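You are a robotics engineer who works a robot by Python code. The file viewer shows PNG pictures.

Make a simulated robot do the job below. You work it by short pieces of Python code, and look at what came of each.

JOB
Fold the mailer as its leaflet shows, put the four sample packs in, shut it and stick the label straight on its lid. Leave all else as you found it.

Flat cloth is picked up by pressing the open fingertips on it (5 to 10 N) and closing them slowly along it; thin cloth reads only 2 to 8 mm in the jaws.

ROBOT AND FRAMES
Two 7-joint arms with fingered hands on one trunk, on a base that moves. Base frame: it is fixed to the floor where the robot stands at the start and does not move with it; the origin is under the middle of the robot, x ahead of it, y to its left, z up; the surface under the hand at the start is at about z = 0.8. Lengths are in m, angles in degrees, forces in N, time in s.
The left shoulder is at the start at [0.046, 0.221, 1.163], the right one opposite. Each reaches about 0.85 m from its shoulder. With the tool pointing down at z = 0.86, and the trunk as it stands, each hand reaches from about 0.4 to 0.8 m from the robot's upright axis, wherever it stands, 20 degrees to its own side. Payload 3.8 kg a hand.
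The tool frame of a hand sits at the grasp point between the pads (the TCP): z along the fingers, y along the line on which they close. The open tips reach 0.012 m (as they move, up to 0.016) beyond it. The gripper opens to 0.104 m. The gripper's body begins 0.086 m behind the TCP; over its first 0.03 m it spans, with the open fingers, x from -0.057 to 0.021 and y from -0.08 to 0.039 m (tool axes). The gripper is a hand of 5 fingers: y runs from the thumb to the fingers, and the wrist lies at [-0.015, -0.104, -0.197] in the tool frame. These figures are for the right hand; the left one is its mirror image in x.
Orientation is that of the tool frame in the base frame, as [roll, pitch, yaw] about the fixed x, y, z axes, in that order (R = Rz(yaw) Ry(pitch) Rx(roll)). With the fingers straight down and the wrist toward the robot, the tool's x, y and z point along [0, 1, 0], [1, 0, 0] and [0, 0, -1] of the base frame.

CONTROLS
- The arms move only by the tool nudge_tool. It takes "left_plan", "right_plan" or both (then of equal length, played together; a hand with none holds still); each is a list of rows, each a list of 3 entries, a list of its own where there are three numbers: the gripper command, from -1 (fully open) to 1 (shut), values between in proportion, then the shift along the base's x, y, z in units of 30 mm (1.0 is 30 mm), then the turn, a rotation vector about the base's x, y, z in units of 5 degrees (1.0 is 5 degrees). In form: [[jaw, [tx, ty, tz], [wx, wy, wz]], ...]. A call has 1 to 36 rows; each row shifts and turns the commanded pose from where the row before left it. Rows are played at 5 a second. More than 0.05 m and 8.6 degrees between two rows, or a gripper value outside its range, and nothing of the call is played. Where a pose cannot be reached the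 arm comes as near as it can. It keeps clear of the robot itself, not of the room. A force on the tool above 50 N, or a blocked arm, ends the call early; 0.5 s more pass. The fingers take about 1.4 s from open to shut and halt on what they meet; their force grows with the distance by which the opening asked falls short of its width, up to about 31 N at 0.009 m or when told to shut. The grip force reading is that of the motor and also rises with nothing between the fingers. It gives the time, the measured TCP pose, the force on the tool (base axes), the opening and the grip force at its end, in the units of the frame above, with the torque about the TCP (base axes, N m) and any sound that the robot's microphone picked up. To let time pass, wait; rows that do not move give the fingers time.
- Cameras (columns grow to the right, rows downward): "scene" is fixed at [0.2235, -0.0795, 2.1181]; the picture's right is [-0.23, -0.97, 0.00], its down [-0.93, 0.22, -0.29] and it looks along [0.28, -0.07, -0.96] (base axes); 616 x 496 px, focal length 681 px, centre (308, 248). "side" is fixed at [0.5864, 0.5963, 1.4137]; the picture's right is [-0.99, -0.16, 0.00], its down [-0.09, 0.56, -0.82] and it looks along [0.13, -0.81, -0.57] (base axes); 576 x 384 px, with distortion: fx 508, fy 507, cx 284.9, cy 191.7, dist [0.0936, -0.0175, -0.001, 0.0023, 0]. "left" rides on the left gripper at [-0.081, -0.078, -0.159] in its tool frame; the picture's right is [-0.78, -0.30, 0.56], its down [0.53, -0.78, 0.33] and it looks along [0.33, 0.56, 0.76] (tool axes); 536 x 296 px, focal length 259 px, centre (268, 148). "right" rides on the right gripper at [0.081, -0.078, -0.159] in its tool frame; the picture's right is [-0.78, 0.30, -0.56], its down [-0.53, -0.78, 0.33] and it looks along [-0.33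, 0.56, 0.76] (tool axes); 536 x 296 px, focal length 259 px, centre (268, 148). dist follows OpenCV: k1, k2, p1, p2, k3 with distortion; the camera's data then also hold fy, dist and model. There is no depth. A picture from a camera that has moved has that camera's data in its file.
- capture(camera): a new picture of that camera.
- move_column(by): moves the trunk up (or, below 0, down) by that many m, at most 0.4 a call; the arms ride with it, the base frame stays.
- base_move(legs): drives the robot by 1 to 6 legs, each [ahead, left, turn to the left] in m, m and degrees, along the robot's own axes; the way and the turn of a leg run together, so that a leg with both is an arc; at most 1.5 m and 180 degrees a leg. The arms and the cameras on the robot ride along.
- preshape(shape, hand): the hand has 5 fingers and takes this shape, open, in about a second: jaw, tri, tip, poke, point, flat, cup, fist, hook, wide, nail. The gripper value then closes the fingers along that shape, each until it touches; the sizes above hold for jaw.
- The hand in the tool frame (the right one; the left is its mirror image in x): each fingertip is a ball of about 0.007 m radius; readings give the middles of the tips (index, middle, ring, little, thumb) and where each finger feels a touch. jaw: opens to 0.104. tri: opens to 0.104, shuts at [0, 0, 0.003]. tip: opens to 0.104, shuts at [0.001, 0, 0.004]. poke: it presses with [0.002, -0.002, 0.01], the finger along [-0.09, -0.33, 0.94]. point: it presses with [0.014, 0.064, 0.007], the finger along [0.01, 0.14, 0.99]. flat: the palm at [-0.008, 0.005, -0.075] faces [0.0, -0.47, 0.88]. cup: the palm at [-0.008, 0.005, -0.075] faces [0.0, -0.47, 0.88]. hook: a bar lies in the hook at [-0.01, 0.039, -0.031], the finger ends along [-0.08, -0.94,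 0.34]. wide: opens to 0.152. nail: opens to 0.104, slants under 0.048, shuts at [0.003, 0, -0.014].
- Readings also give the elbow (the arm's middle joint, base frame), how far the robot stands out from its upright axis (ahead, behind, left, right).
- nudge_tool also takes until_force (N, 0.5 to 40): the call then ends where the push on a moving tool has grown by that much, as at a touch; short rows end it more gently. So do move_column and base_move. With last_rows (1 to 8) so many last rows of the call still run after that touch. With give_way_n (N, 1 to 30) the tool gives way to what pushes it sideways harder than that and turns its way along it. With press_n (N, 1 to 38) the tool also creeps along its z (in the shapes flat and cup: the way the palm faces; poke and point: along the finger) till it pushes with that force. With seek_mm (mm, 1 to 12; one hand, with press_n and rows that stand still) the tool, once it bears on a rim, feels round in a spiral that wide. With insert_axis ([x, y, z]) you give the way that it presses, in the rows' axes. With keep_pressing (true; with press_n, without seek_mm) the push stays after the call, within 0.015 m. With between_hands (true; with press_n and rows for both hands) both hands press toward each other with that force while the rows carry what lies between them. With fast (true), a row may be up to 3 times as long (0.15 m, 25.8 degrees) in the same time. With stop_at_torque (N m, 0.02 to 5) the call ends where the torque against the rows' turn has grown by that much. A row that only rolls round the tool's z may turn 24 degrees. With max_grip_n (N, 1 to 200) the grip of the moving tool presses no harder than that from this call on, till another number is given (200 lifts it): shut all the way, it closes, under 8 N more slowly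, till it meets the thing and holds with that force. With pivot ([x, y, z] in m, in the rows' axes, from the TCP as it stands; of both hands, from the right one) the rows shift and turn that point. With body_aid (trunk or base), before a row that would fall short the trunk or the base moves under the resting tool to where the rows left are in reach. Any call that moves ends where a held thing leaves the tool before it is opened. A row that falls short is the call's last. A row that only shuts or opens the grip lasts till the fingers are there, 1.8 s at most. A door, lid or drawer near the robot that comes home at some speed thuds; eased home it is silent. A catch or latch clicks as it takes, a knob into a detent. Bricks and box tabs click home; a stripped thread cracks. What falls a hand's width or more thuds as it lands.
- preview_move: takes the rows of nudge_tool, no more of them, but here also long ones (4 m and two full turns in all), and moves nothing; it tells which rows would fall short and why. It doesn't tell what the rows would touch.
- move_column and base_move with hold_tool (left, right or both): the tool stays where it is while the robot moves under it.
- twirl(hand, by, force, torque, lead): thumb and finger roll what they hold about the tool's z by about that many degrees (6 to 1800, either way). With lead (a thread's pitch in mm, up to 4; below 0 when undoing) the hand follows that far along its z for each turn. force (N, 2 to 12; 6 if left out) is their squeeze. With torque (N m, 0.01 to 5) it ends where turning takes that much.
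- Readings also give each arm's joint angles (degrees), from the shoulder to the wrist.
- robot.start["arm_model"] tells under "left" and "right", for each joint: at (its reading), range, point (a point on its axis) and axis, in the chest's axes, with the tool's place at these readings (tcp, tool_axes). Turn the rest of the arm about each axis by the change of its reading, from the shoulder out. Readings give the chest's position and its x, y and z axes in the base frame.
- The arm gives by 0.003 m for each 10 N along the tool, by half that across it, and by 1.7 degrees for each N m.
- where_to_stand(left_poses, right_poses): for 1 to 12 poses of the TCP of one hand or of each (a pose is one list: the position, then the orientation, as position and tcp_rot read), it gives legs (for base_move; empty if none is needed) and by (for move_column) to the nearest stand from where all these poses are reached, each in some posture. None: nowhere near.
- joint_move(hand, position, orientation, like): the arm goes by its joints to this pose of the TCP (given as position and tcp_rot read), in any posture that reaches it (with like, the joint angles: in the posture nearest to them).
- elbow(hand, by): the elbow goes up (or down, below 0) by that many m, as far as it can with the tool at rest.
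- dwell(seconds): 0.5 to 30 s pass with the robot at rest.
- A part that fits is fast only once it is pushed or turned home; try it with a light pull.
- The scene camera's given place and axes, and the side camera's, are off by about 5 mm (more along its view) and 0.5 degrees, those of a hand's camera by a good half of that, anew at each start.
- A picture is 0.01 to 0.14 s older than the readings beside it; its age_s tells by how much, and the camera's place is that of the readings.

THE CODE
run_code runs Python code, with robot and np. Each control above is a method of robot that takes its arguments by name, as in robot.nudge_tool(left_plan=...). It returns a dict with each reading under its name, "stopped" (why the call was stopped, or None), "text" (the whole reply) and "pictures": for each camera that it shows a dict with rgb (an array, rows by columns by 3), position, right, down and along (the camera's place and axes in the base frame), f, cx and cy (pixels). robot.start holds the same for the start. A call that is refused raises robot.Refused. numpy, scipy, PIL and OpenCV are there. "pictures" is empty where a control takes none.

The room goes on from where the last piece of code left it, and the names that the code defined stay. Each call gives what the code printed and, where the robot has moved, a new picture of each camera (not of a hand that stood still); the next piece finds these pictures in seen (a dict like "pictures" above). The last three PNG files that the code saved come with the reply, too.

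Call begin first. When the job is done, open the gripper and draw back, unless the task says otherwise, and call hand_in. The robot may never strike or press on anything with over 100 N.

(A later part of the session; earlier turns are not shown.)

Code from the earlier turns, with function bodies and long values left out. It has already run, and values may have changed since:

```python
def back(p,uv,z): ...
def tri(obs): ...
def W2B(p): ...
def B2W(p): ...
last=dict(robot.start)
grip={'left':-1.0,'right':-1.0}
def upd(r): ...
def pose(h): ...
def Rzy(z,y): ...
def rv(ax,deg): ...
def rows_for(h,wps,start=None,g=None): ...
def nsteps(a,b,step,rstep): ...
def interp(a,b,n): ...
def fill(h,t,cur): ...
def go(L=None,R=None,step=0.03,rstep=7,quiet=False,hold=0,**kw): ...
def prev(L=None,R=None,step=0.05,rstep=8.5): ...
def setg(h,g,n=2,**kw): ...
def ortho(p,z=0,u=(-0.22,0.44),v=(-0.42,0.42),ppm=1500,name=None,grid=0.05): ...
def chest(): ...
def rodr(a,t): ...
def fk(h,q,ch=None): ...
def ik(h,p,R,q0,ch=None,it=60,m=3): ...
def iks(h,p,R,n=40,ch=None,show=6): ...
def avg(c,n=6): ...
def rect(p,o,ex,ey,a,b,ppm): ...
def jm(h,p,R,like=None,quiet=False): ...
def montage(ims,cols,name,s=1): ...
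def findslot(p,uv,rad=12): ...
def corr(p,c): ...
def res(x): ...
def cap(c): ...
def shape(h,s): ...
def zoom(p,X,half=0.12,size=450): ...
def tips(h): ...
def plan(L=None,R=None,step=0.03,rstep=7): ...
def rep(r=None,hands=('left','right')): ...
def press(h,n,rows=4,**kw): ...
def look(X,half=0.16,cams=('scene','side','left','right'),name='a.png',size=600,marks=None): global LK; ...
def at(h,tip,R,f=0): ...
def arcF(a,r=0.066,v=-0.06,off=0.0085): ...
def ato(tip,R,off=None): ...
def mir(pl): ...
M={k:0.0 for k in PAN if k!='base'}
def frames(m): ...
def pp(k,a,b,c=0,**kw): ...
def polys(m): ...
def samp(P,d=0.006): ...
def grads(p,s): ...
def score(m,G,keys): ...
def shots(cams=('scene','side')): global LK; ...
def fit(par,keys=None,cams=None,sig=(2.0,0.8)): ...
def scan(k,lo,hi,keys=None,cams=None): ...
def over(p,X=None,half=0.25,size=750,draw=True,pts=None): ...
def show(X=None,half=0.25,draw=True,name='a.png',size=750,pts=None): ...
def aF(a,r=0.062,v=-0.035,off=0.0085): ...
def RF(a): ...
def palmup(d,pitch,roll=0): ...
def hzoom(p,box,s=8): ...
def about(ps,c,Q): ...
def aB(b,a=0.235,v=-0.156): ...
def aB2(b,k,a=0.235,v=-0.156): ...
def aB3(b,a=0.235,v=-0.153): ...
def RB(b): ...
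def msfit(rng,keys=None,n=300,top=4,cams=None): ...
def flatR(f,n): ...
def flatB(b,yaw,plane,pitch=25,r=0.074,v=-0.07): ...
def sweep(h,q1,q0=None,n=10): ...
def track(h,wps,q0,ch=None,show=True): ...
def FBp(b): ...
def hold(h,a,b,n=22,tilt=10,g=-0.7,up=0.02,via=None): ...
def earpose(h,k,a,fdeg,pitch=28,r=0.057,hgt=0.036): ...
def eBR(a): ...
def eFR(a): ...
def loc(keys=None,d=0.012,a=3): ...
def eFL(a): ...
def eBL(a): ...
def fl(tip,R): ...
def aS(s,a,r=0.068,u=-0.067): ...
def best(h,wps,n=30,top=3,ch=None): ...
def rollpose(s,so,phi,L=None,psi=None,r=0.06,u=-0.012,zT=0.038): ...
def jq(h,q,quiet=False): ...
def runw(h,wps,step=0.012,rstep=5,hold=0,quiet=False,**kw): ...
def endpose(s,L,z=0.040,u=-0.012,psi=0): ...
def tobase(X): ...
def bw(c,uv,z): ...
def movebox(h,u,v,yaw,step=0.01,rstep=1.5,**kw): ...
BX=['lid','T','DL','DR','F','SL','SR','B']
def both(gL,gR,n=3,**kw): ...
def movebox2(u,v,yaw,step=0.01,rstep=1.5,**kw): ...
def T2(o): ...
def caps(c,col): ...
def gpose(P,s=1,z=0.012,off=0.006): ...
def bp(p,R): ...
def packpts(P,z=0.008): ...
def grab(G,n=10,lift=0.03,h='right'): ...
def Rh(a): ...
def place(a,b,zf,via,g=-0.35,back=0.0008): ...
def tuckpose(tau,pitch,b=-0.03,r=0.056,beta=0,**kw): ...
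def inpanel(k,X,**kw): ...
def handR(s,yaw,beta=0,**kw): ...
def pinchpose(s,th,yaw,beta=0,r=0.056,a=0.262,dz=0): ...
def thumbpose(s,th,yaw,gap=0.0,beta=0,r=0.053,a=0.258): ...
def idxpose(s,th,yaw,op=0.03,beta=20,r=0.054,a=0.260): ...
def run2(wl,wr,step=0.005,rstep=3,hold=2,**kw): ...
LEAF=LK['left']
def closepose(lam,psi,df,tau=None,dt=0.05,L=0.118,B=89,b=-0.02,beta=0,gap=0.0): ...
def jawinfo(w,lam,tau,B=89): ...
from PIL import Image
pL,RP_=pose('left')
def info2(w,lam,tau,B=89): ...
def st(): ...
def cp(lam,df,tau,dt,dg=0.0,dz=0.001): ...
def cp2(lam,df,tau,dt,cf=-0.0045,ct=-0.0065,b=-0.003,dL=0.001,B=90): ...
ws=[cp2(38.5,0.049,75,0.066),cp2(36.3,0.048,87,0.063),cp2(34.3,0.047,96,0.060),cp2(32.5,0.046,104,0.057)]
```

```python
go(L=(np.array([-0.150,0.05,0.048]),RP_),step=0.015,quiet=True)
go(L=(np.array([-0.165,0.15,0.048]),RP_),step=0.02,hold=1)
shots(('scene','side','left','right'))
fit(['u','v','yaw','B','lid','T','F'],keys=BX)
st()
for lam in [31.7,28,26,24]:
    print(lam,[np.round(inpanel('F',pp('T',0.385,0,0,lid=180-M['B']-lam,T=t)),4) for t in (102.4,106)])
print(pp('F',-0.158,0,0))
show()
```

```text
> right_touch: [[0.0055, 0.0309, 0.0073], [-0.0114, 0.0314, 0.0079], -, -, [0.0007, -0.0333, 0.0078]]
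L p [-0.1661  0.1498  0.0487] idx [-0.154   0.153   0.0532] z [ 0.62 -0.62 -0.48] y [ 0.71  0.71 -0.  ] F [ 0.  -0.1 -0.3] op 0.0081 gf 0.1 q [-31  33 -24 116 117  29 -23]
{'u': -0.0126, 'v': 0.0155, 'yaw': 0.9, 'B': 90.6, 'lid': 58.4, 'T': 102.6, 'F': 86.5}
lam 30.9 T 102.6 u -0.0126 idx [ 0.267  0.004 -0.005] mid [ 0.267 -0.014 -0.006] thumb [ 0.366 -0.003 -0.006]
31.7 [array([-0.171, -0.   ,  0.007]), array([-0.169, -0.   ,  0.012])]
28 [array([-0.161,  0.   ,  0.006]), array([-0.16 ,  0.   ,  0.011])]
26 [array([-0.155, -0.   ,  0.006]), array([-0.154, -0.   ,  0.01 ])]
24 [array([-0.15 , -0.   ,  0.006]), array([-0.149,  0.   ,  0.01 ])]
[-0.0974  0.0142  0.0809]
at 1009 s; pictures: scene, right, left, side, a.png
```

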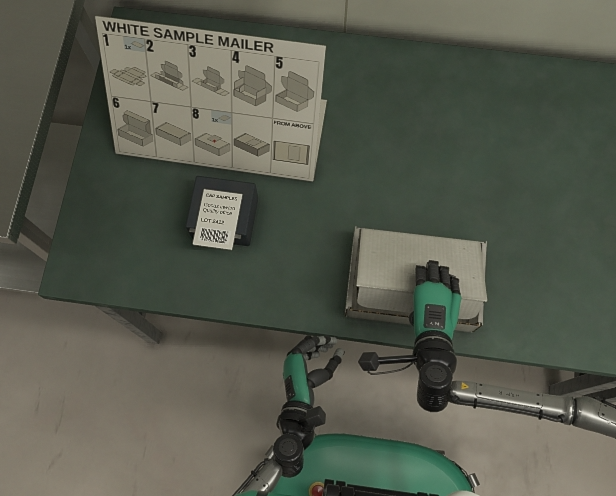

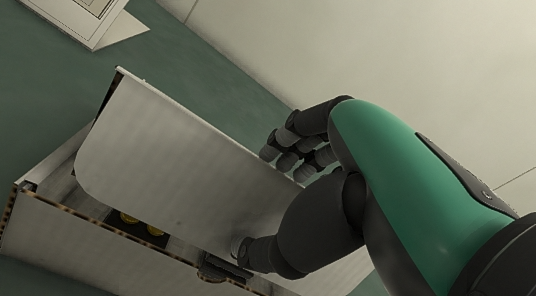

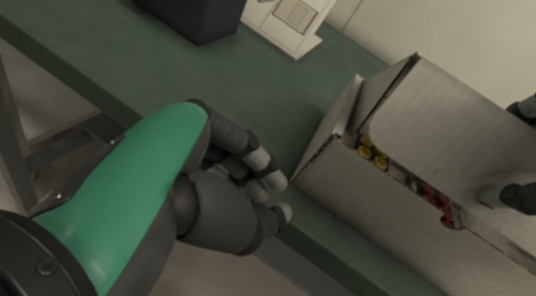

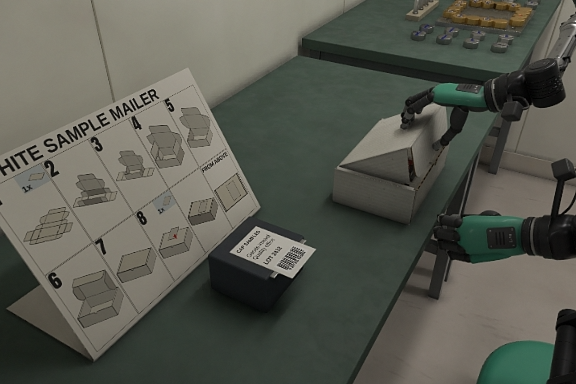

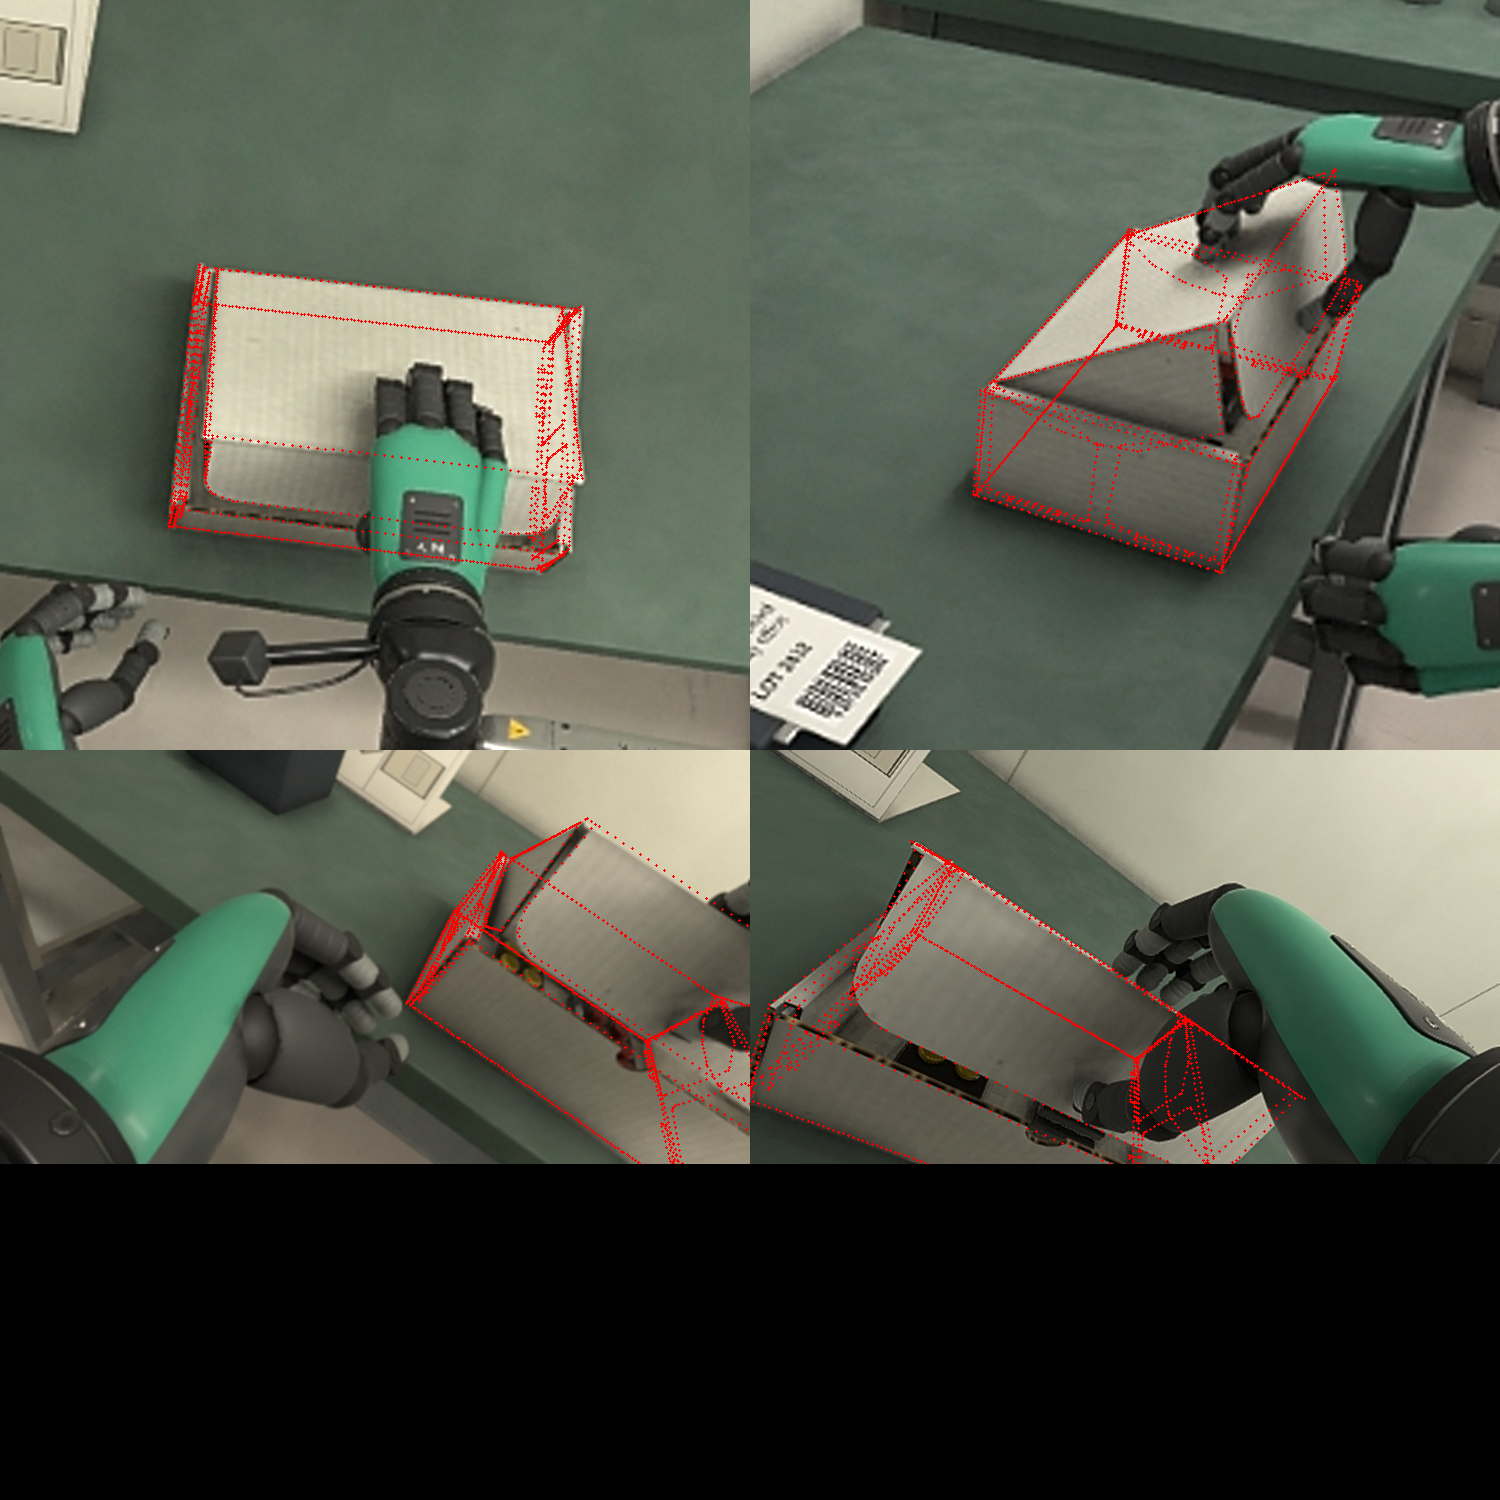

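```python
g0=grip['right']
ws=[cp2(30,0.045,105,0.053,cf=-0.005,B=90.3),cp2(27,0.045,105,0.052,cf=-0.005,B=90.3),cp2(23.5,0.045,104,0.051,cf=-0.005,B=90.3)]
print(g0,[(np.round(w[0],4),np.round(w[1][:,2],2),round(w[2],2)) for w in ws])
ws=[(w[0],w[1],0.0) for w in ws]
runw('right',ws,step=0.0035,rstep=2.5,hold=1)
print(np.round(last['right_fingertips'],4)[[0,1,4]])
shots(('scene','side','left','right'))
msfit({'u':(-0.018,-0.005),'B':(86,92),'lid':(60,72),'T':(92,115)},keys=BX,n=80,top=2)
fit(['u','v','yaw','B','lid','T'],keys=BX)
st()
print(inpanel('F',pp('T',0.385,0,0)))
show(half=0.18)
```

```text
-0.08968982187492602 [(array([-0.0595,  0.0118,  0.128 ]), array([ 0.45,  0.01, -0.89]), -0.02), (array([-0.0616,  0.0118,  0.1219]), array([ 0.49,  0.01, -0.87]), -0.01), (array([-0.0642,  0.0117,  0.1147]), array([ 0.53,  0.01, -0.85]), -0.01)]
  > right_touch: [[0.0065, 0.0291, 0.0072], [-0.0107, 0.0294, 0.0078], -, -, [0.0003, -0.0301, 0.0068]]
R p [-0.0643  0.0118  0.1152] idx [-0.0325  0.0182  0.129 ] z [ 0.52  0.01 -0.85] y [0.85 0.02 0.52] F [0.2 0.7 0.8] op 0.053 gf 3.4 q [  55   27 -100  108  -20  -83  101]
[[ 0.0058  0.0344  0.005 ]
 [-0.0112  0.0343  0.0033]
 [-0.0003 -0.0337  0.0027]]
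[(np.float64(566.3), {'u': -0.0132, 'B': 90.6, 'lid': 66.3, 'T': 105.6}), (np.float64(566.2), {'u': -0.0128, 'B': 90.8, 'lid': 66.0, 'T': 105.7})]
{'u': -0.013, 'v': 0.0156, 'yaw': 0.9, 'B': 90.7, 'lid': 66.1, 'T': 105.6}
lam 23.2 T 105.6 u -0.013 idx [ 0.265  0.003 -0.006] mid [ 0.267 -0.014 -0.007] thumb [ 0.361 -0.003 -0.007]
[-0.147 -0.     0.01 ]
at 1010 s; pictures: scene, right, side, a.png
```

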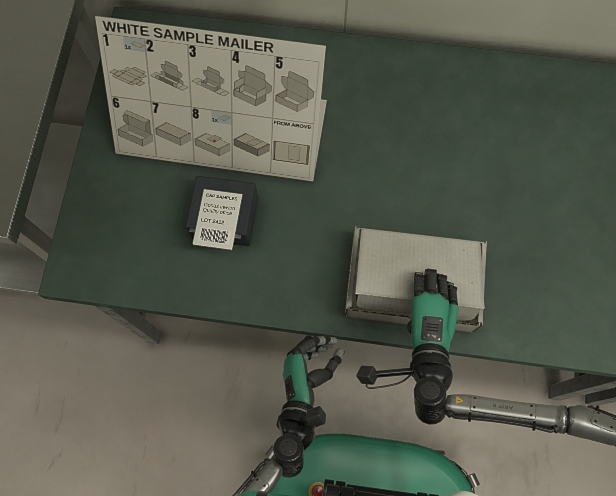

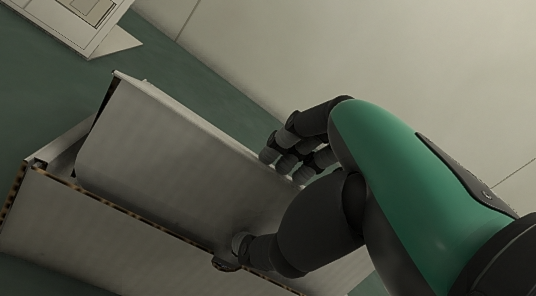

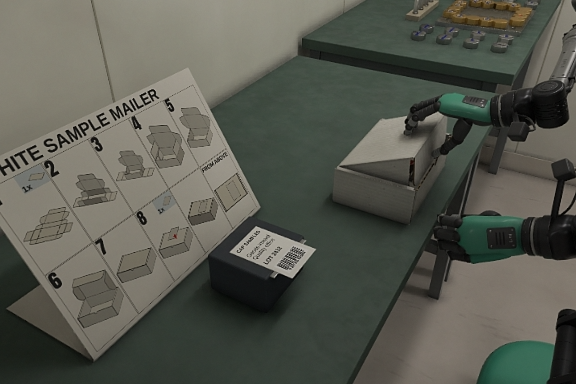

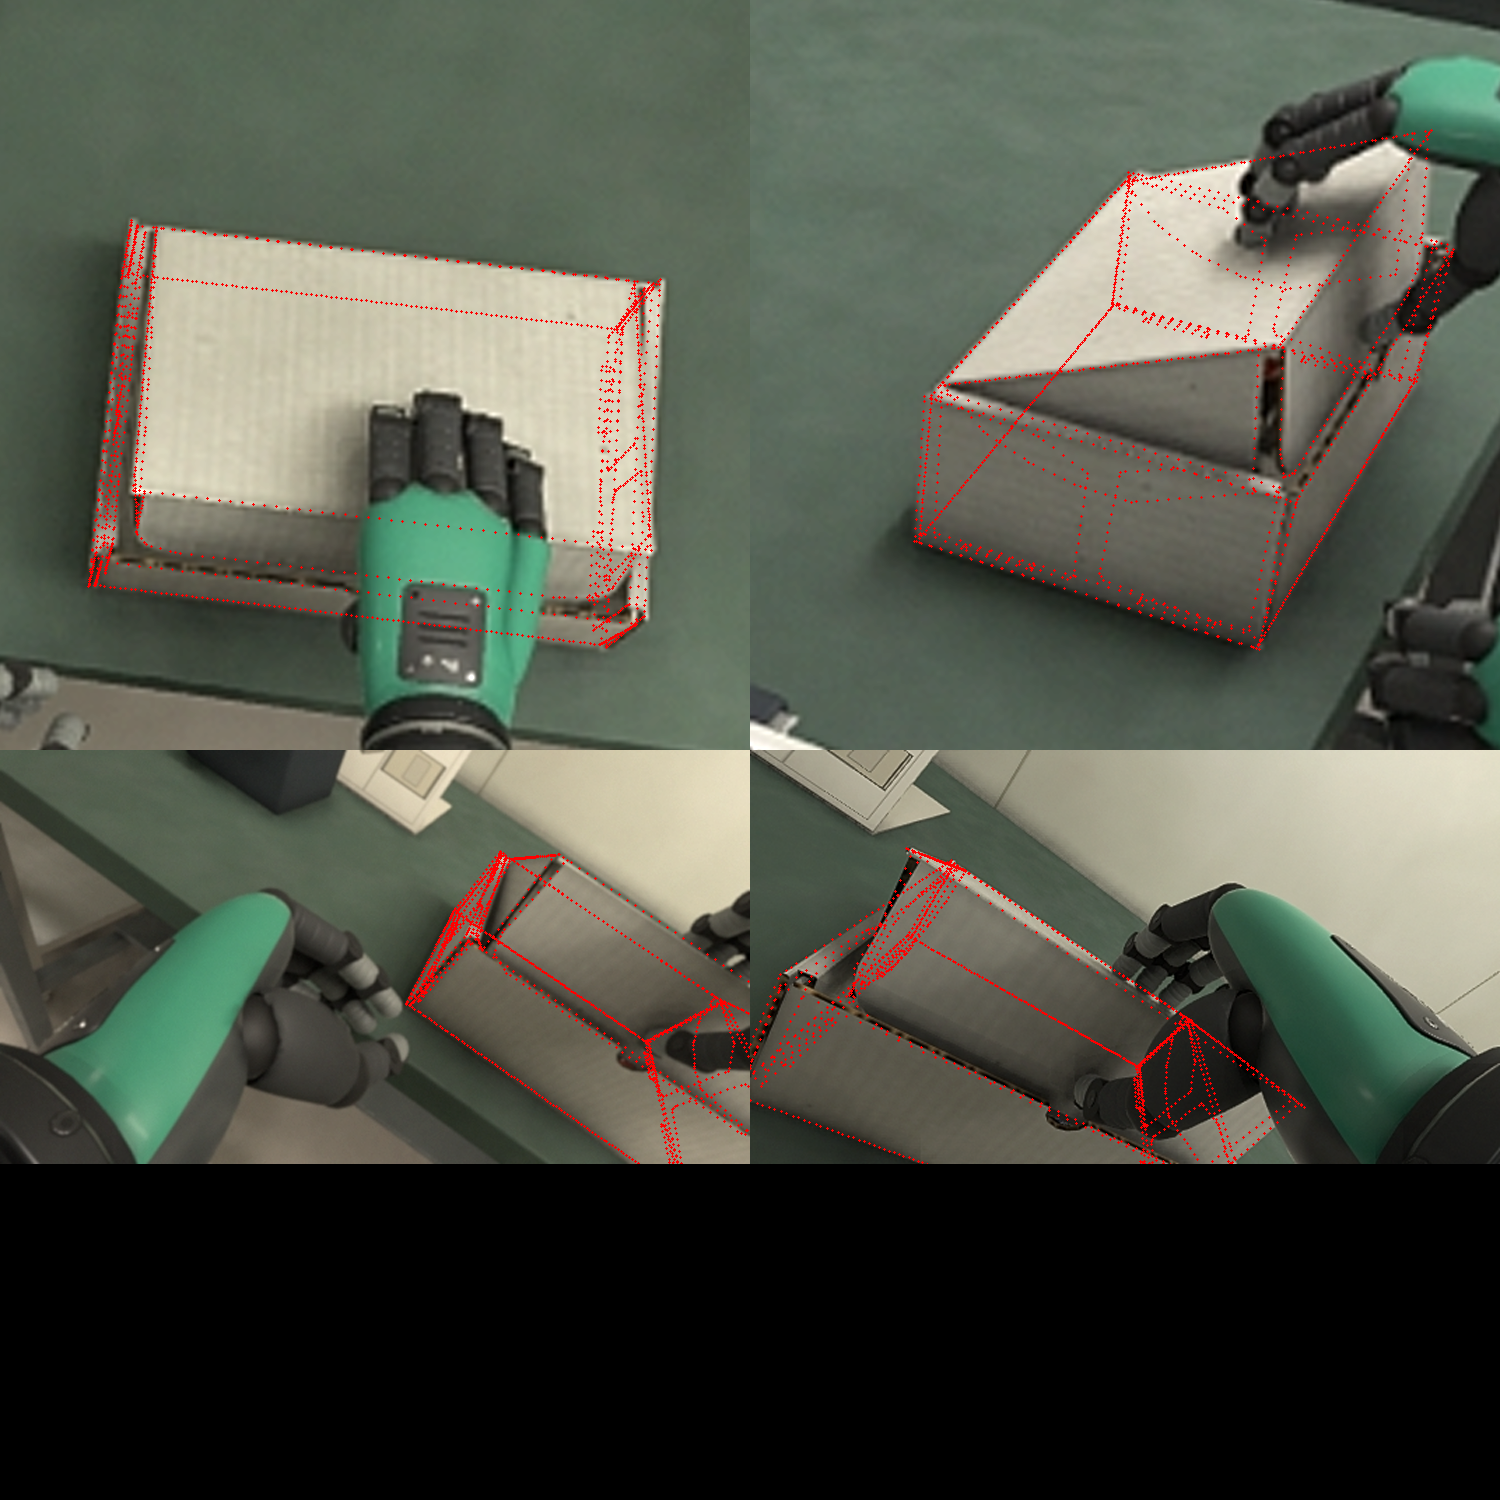

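```python
def cp3(lam,psi,df,L,cf=-0.0055,b=-0.003,B=90.5):
    kw=dict(B=B,lid=180-B-lam)
    F=pp('lid',0.3125-df,b,cf,**kw)
    Z=rv((0,0,1),M['yaw']); s,c=np.sin(np.radians(psi)),np.cos(np.radians(psi))
    R=Z@np.column_stack([[0,1,0],[c,0,s],[s,0,-c]])
    p=F-R@np.array([0,L/2,0.004])
    return (p,R,float(np.clip(1-(L-0.0148)/0.052,-1,1)))
ws=[cp3(22,26,0.046,0.076),cp3(20.5,16,0.046,0.092),cp3(16,6,0.045,0.10),cp3(10,0,0.044,0.10)]
print([(np.round(w[0],4),np.round(w[1][:,2],2),round(w[2],2)) for w in ws])
runw('right',ws,step=0.004,rstep=2.5,hold=3)
print(np.round(last['right_fingertips'],4)[[0,1,4]])
shots(('scene','side','left','right'))
msfit({'u':(-0.02,-0.005),'B':(86,92),'lid':(72,86),'T':(90,102)},keys=BX,n=60,top=2)
fit(['u','v','yaw','B','lid'],keys=BX)
st()
show(half=0.18)
```

```text
[(array([-0.07  ,  0.0117,  0.1141]), array([ 0.44,  0.01, -0.9 ]), -0.18), (array([-0.0806,  0.0115,  0.1157]), array([ 0.28,  0.  , -0.96]), -0.48), (array([-0.0895,  0.0114,  0.1155]), array([ 0.1 ,  0.  , -0.99]), -0.64), (array([-0.0935,  0.0113,  0.1098]), array([ 0.,  0., -1.]), -0.64)]
  > right_touch: [-, [-0.0076, 0.0499, 0.0112], -, -, -]
R p [-0.0934  0.0111  0.1105] idx [-0.0436  0.018   0.1068] z [ 0.01 -0.01 -1.  ] y [1.   0.02 0.01] Fm [1.  0.1 1.6] op 0.0871 gf 0.1 q [ 58  27 -87 108  21 -82  83]
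[[ 0.0059  0.0499  0.0039]
 [-0.0107  0.0491  0.0034]
 [-0.0002 -0.0497  0.0025]]
[(np.float64(616.5), {'u': -0.0135, 'B': 90.9, 'lid': 79.9, 'T': 103.4}), (np.float64(616.4), {'u': -0.0135, 'B': 90.9, 'lid': 79.8, 'T': 103.4})]
{'u': -0.0139, 'v': 0.0161, 'yaw': 0.8, 'B': 90.6, 'lid': 80.1}
lam 9.3 T 103.4 u -0.0139 idx [ 0.268  0.002 -0.008] mid [ 0.268 -0.014 -0.008] thumb [ 0.307 -0.004 -0.054]
at 1014 s; pictures: scene, right, side, a.png
```

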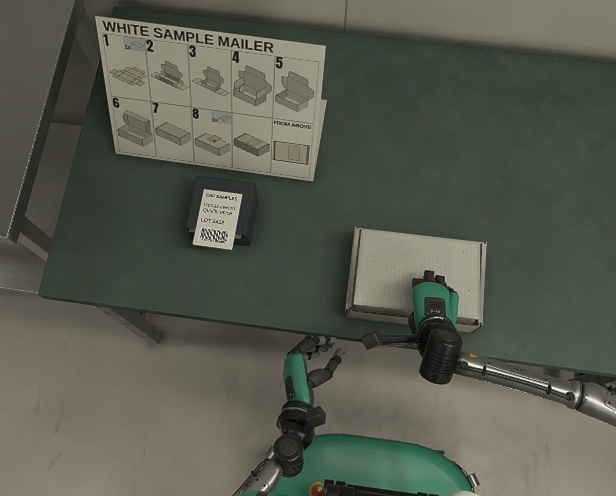

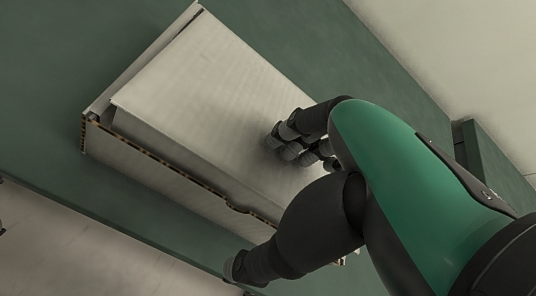

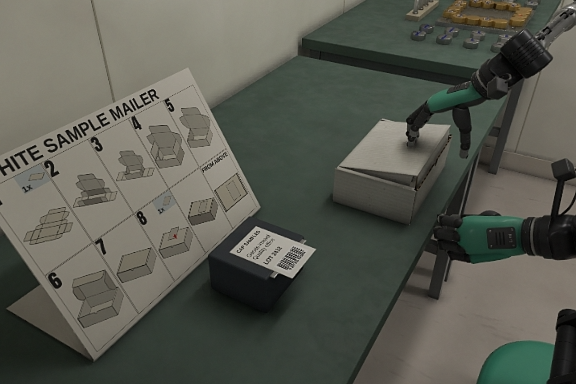

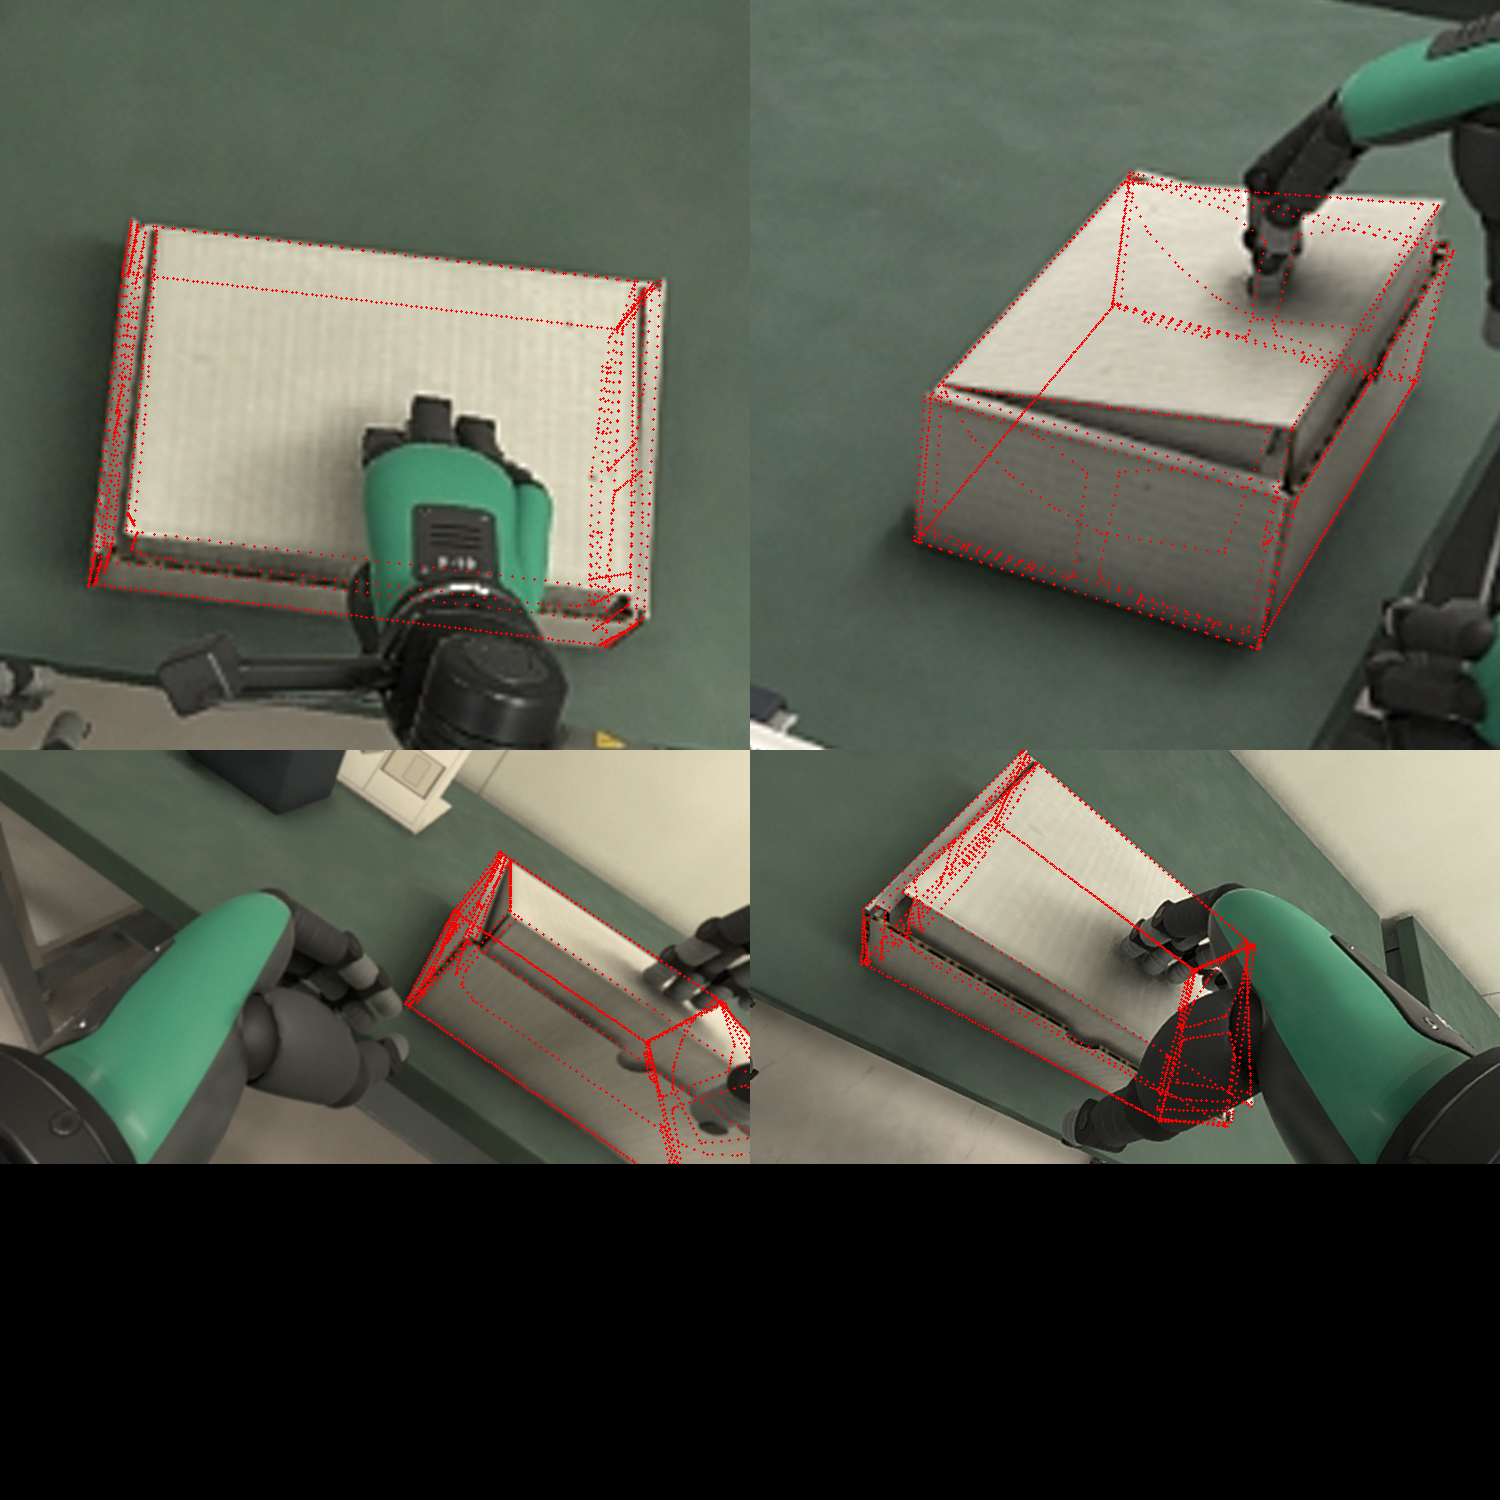

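```python
g0=grip['right']
w=cp3(3,0,0.043,0.10,cf=-0.007); runw('right',[(w[0],w[1],g0)],step=0.003,rstep=2,hold=2)
w=cp3(-4,0,0.043,0.10,cf=-0.007); r=runw('right',[(w[0],w[1],g0)],step=0.002,rstep=2,hold=0,until_force=6)
print(last['text'][:600])
r=robot.dwell(seconds=1.0); upd(r); rep(r,('right',))
shots(('scene','side','left','right'))
M['T']=91
msfit({'u':(-0.02,-0.008),'B':(86,92),'lid':(84,96)},keys=BX,n=40,top=2)
st()
show(half=0.18)
```

```text
> right_touch: [-, [-0.0078, 0.0504, 0.0128], -, -, -]
R p [-0.098   0.0123  0.0988] idx [-0.0481  0.0187  0.0947] z [-0. -0. -1.] y [ 1.    0.01 -0.  ] Fm [ 0.5 -0.3  1.7] op 0.0875 gf 0.1 q [ 58  27 -88 107  20 -81  85]
STOPPED: stopped in row 8 (right hand): the force on the tool changed by as much as was asked; the commanded pose now lies on the row's line, as far along as the tool got
  > right_touch: [-, [-0.0078, 0.0518, 0.0123], -, -, -]
R p [-0.0975  0.0125  0.0894] idx [-0.0476  0.0189  0.0858] z [ 0.01  0.   -1.  ] y [1.   0.01 0.01] F [-0.1  0.1  0.2] op 0.0878 gf 0.0 q [ 57  27 -89 106  19 -80  85]
clock: 1017.6
left_position: [0.4073, -0.1635, 0.8488]
left_tcp_rot: [-179.9, 61.1, 114.0]
left_contact_force: [0.5, 0.2, 1.0]
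left_torque: [0.0, 0.02, -0.02]
left_opening: 0.0081
left_gripper_force: 0.1
left_shape: jaw
left_fingertips: [[-0.007, 0.0108, 0.0034], [0.0114, 0.0118, 0.0049], [0.0267, 0.012, 0.0014], [0.043, 0.0128, -0.0124], [-0.0001, -0.0117, 0.0035]]
left_joint angles: [-31.2, 32.5, -24.1, 115.7, 116.7, 28.9, -22.8]
left_elbow: [0.0625, 0.2061, 1.0592]
right_position: [0.4214, -0.316, 0.8894]
right_tcp_rot: [179.7, -0.1, 69.4]
right_contact_force: [-0.1, 0.1, 0.2]
right_torque:
  > right_touch: [-, [-0.0099, 0.0519, 0.013], -, -, -]
R p [-0.0978  0.0113  0.0905] idx [-0.0479  0.0177  0.0867] z [ 0.  0. -1.] y [1.   0.01 0.  ] Fm [ 0.1 -0.1  1.8] op 0.0882 gf 0.1 q [ 57  27 -88 106  19 -80  85]
[(np.float64(626.7), {'u': -0.0134, 'B': 91.1, 'lid': 90.6}), (np.float64(610.0), {'u': -0.0091, 'B': 94.2, 'lid': 87.4})]
lam -1.7 T 91 u -0.0134 idx [ 0.269  0.002 -0.009] mid [ 0.269 -0.015 -0.009] thumb [ 0.298 -0.004 -0.056]
at 1019 s; pictures: scene, right, side, a.png
```

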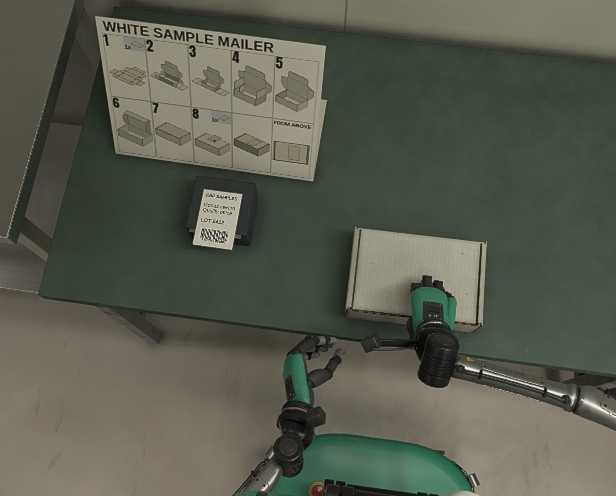

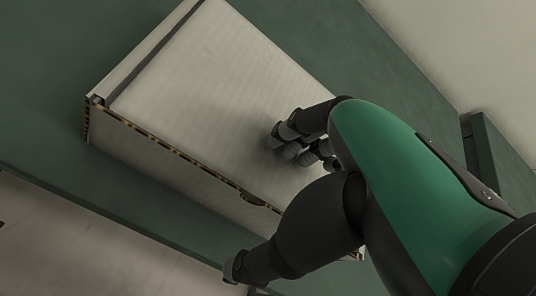

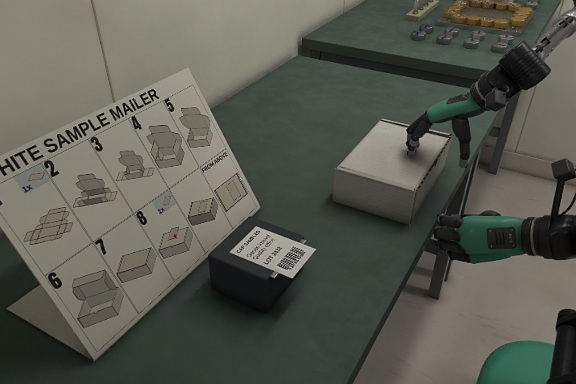

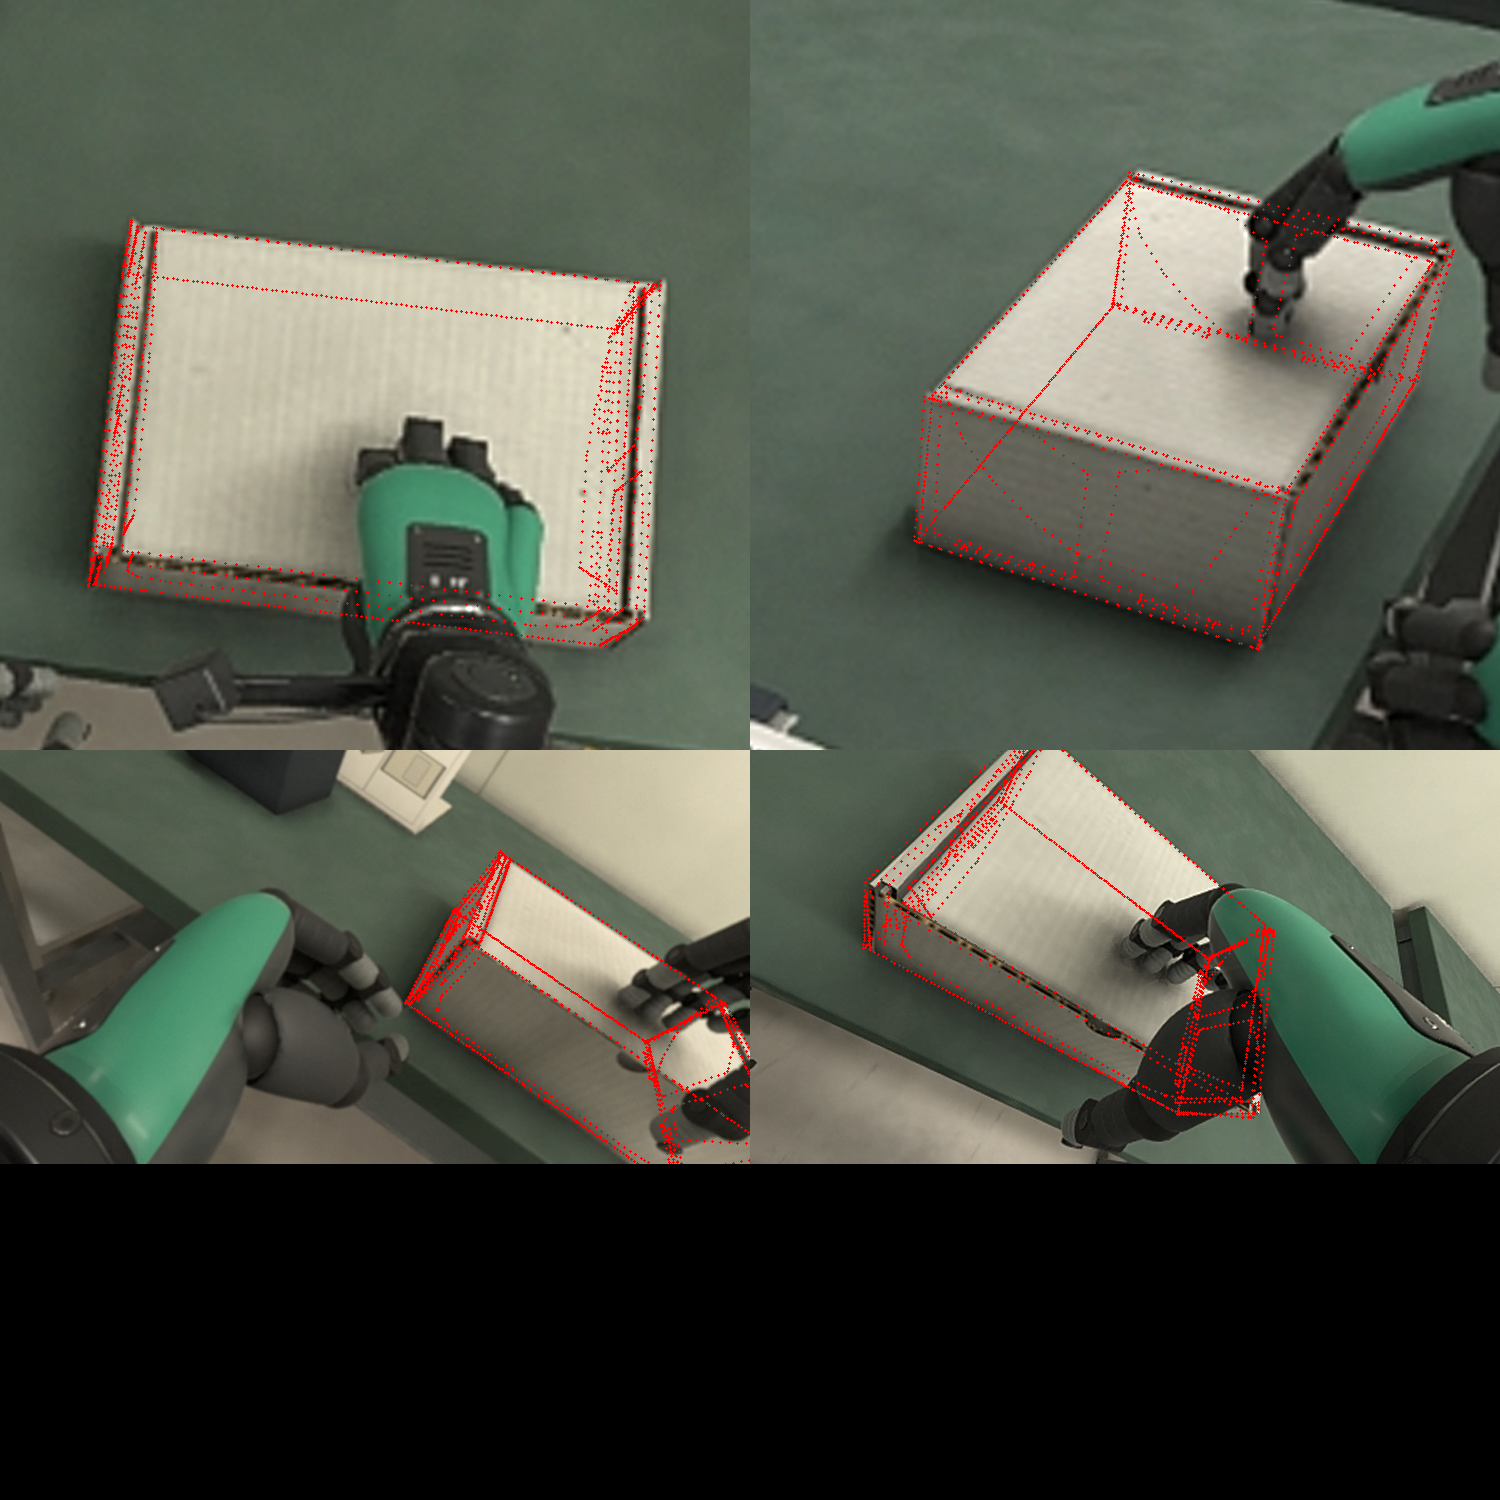

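```python
p,R=pose('right')
for dz in [0.003,0.006,0.012]:
    go(R=(p+np.array([0,0,dz]),R),step=0.001,hold=3)
r=robot.dwell(seconds=2.0); upd(r); rep(r,('right',))
shots(('scene','side','left','right'))
msfit({'u':(-0.016,-0.011),'B':(89,92),'lid':(80,93)},keys=BX,n=40,top=2)
st()
show(half=0.18)
```

```text
R p [-0.0985  0.0112  0.0915] idx [-0.048   0.0166  0.0874] z [ 0.  0. -1.] y [1.   0.01 0.  ] Fm [-0.1 -0.  -0.1] op 0.0907 gf 0.0 q [ 57  27 -88 107  20 -81  85]
R p [-0.0966  0.012   0.0968] idx [-0.046   0.0174  0.0927] z [ 0.  0. -1.] y [1.   0.01 0.  ] Fm [-0.1 -0.1 -0.1] op 0.0907 gf 0.1 q [ 57  27 -88 107  20 -81  85]
R p [-0.0972  0.0109  0.1018] idx [-0.0466  0.0163  0.0977] z [ 0.  0. -1.] y [1.   0.01 0.  ] Fm [-0.2  0.1 -0.2] op 0.0907 gf 0.0 q [ 57  27 -87 108  20 -82  84]
R p [-0.0972  0.011   0.1017] idx [-0.0467  0.0164  0.0976] z [ 0.  0. -1.] y [1.   0.01 0.  ] Fm [ 0.1 -0.1 -0.1] op 0.0907 gf 0.2 q [ 57  27 -87 108  20 -82  84]
[(np.float64(667.8), {'u': -0.0138, 'B': 90.8, 'lid': 91.1}), (np.float64(667.8), {'u': -0.0139, 'B': 90.8, 'lid': 91.1})]
lam -1.9 T 91 u -0.0138 idx [ 0.267  0.001 -0.02 ] mid [ 0.267 -0.016 -0.02 ] thumb [ 0.286 -0.004 -0.057]
at 1026 s; pictures: scene, right, side, a.png
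```

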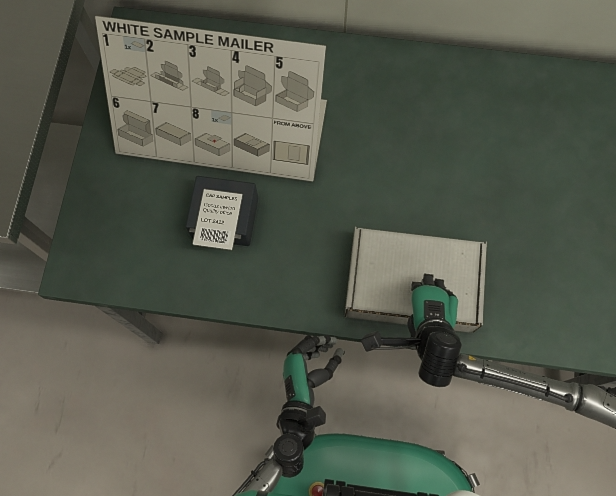

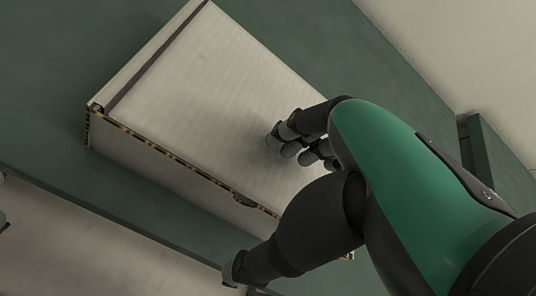

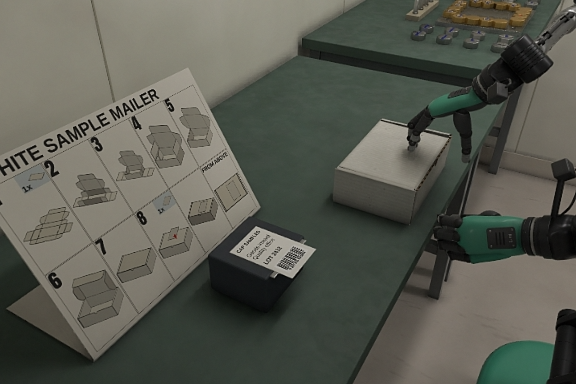

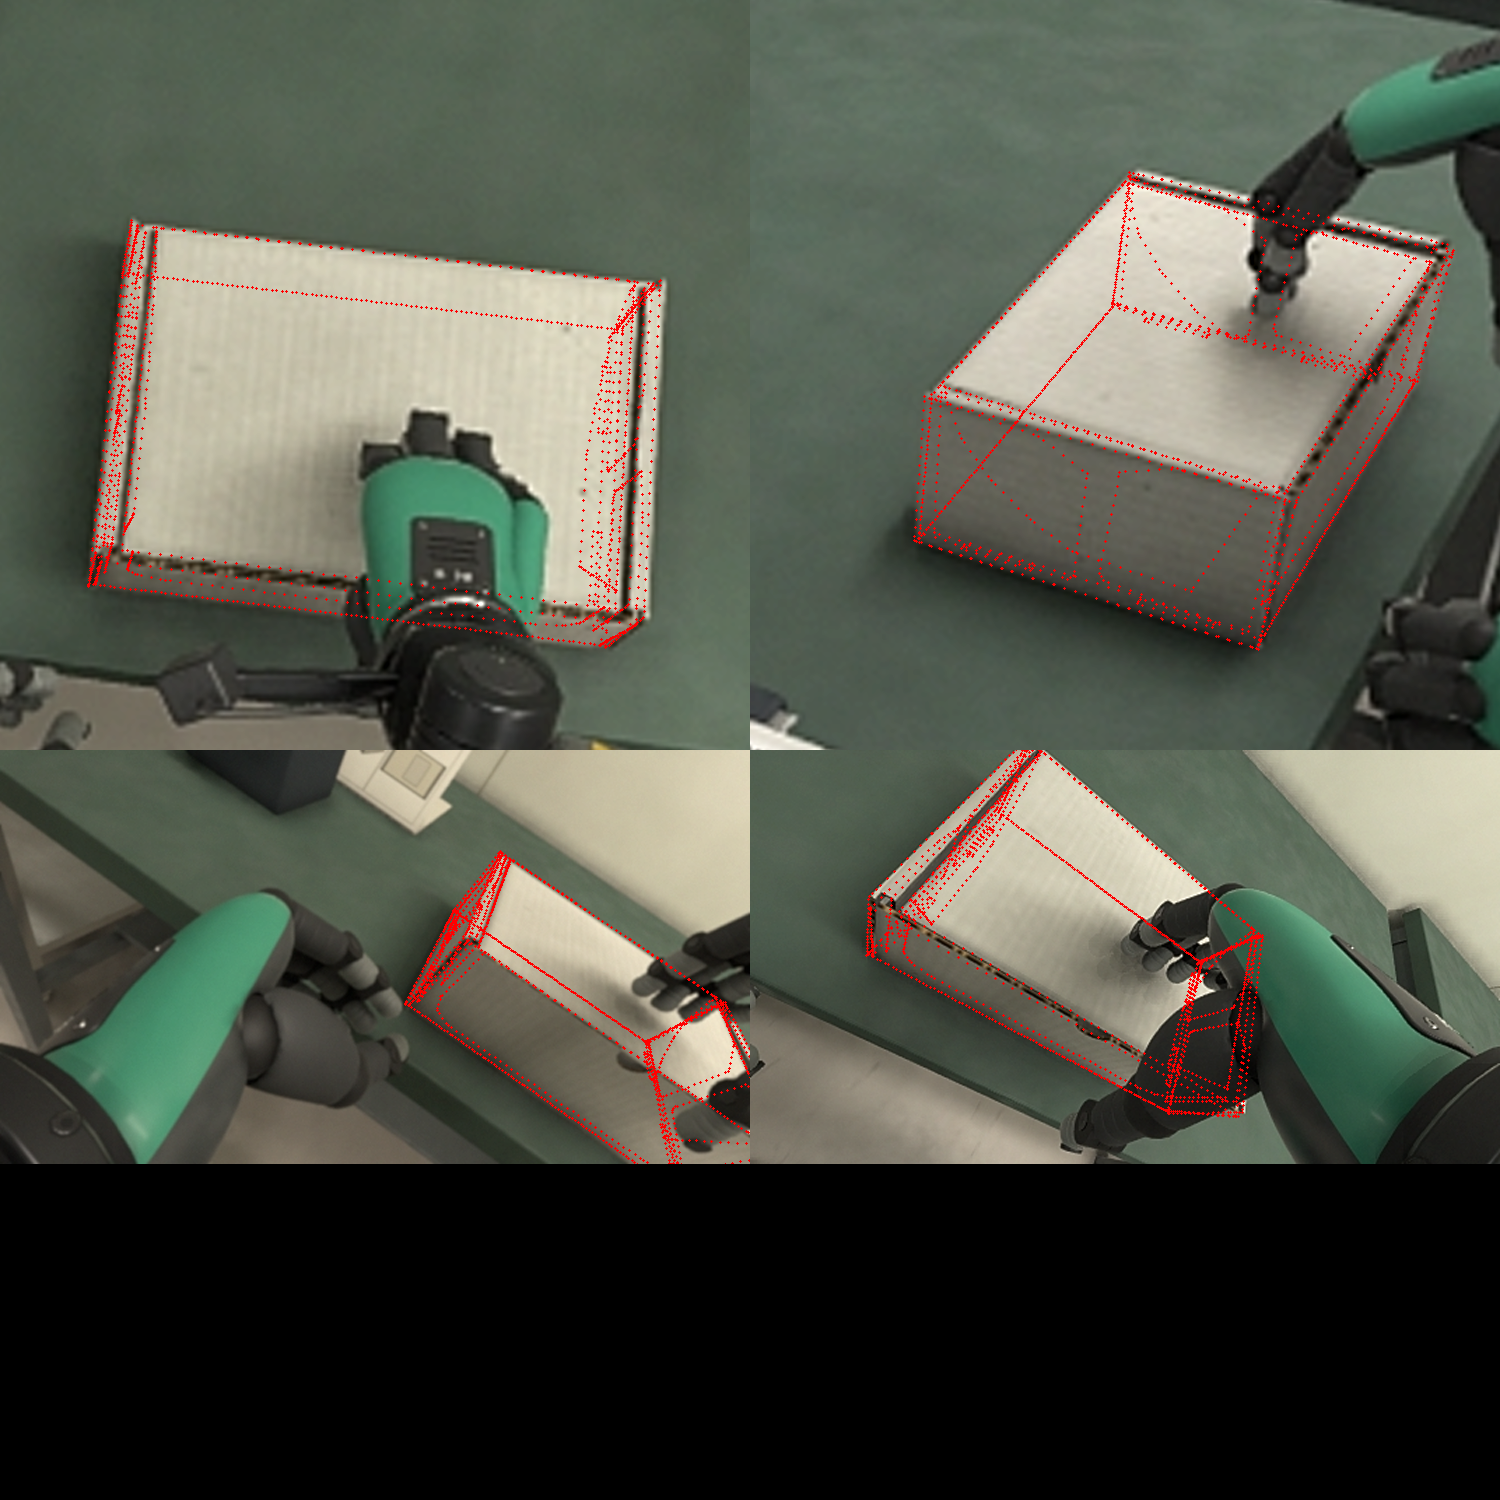

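```python
p,R=pose('right')
go(R=(p+np.array([0,0,0.06]),R),step=0.02,quiet=True)
go(R=(np.array([-0.10,-0.22,0.20]),R),step=0.03,hold=1)
shots(('scene','side','left','right'))
print(type(LEAF), LEAF.keys() if isinstance(LEAF,dict) else getattr(LEAF,'shape',None))
im=Image.fromarray(LEAF['rgb'] if isinstance(LEAF,dict) else LEAF); im.resize((im.width*3,im.height*3),Image.LANCZOS).save('a.png')
s=Image.fromarray(LK['side']['rgb']).crop((90,130,340,330)).resize((1250,1000),Image.LANCZOS); s.save('b.png')
s=Image.fromarray(LK['scene']['rgb']).crop((170,90,340,260)).resize((1190,1190),Image.LANCZOS); s.save('c.png')
```

```text
R p [-0.099  -0.2208  0.1983] idx [-0.0484 -0.2151  0.1942] z [-0.  0. -1.] y [1.   0.01 0.  ] F [ 0.9 -0.1 -0.8] op 0.0907 gf 0.1 q [ 59  74 -73 131  41 -65  64]
<class 'dict'> dict_keys(['position', 'right', 'down', 'along', 'f', 'cx', 'cy', 'age_s', 'rgb'])
at 1029 s; pictures: scene, right, side, a.png, b.png, c.png
```

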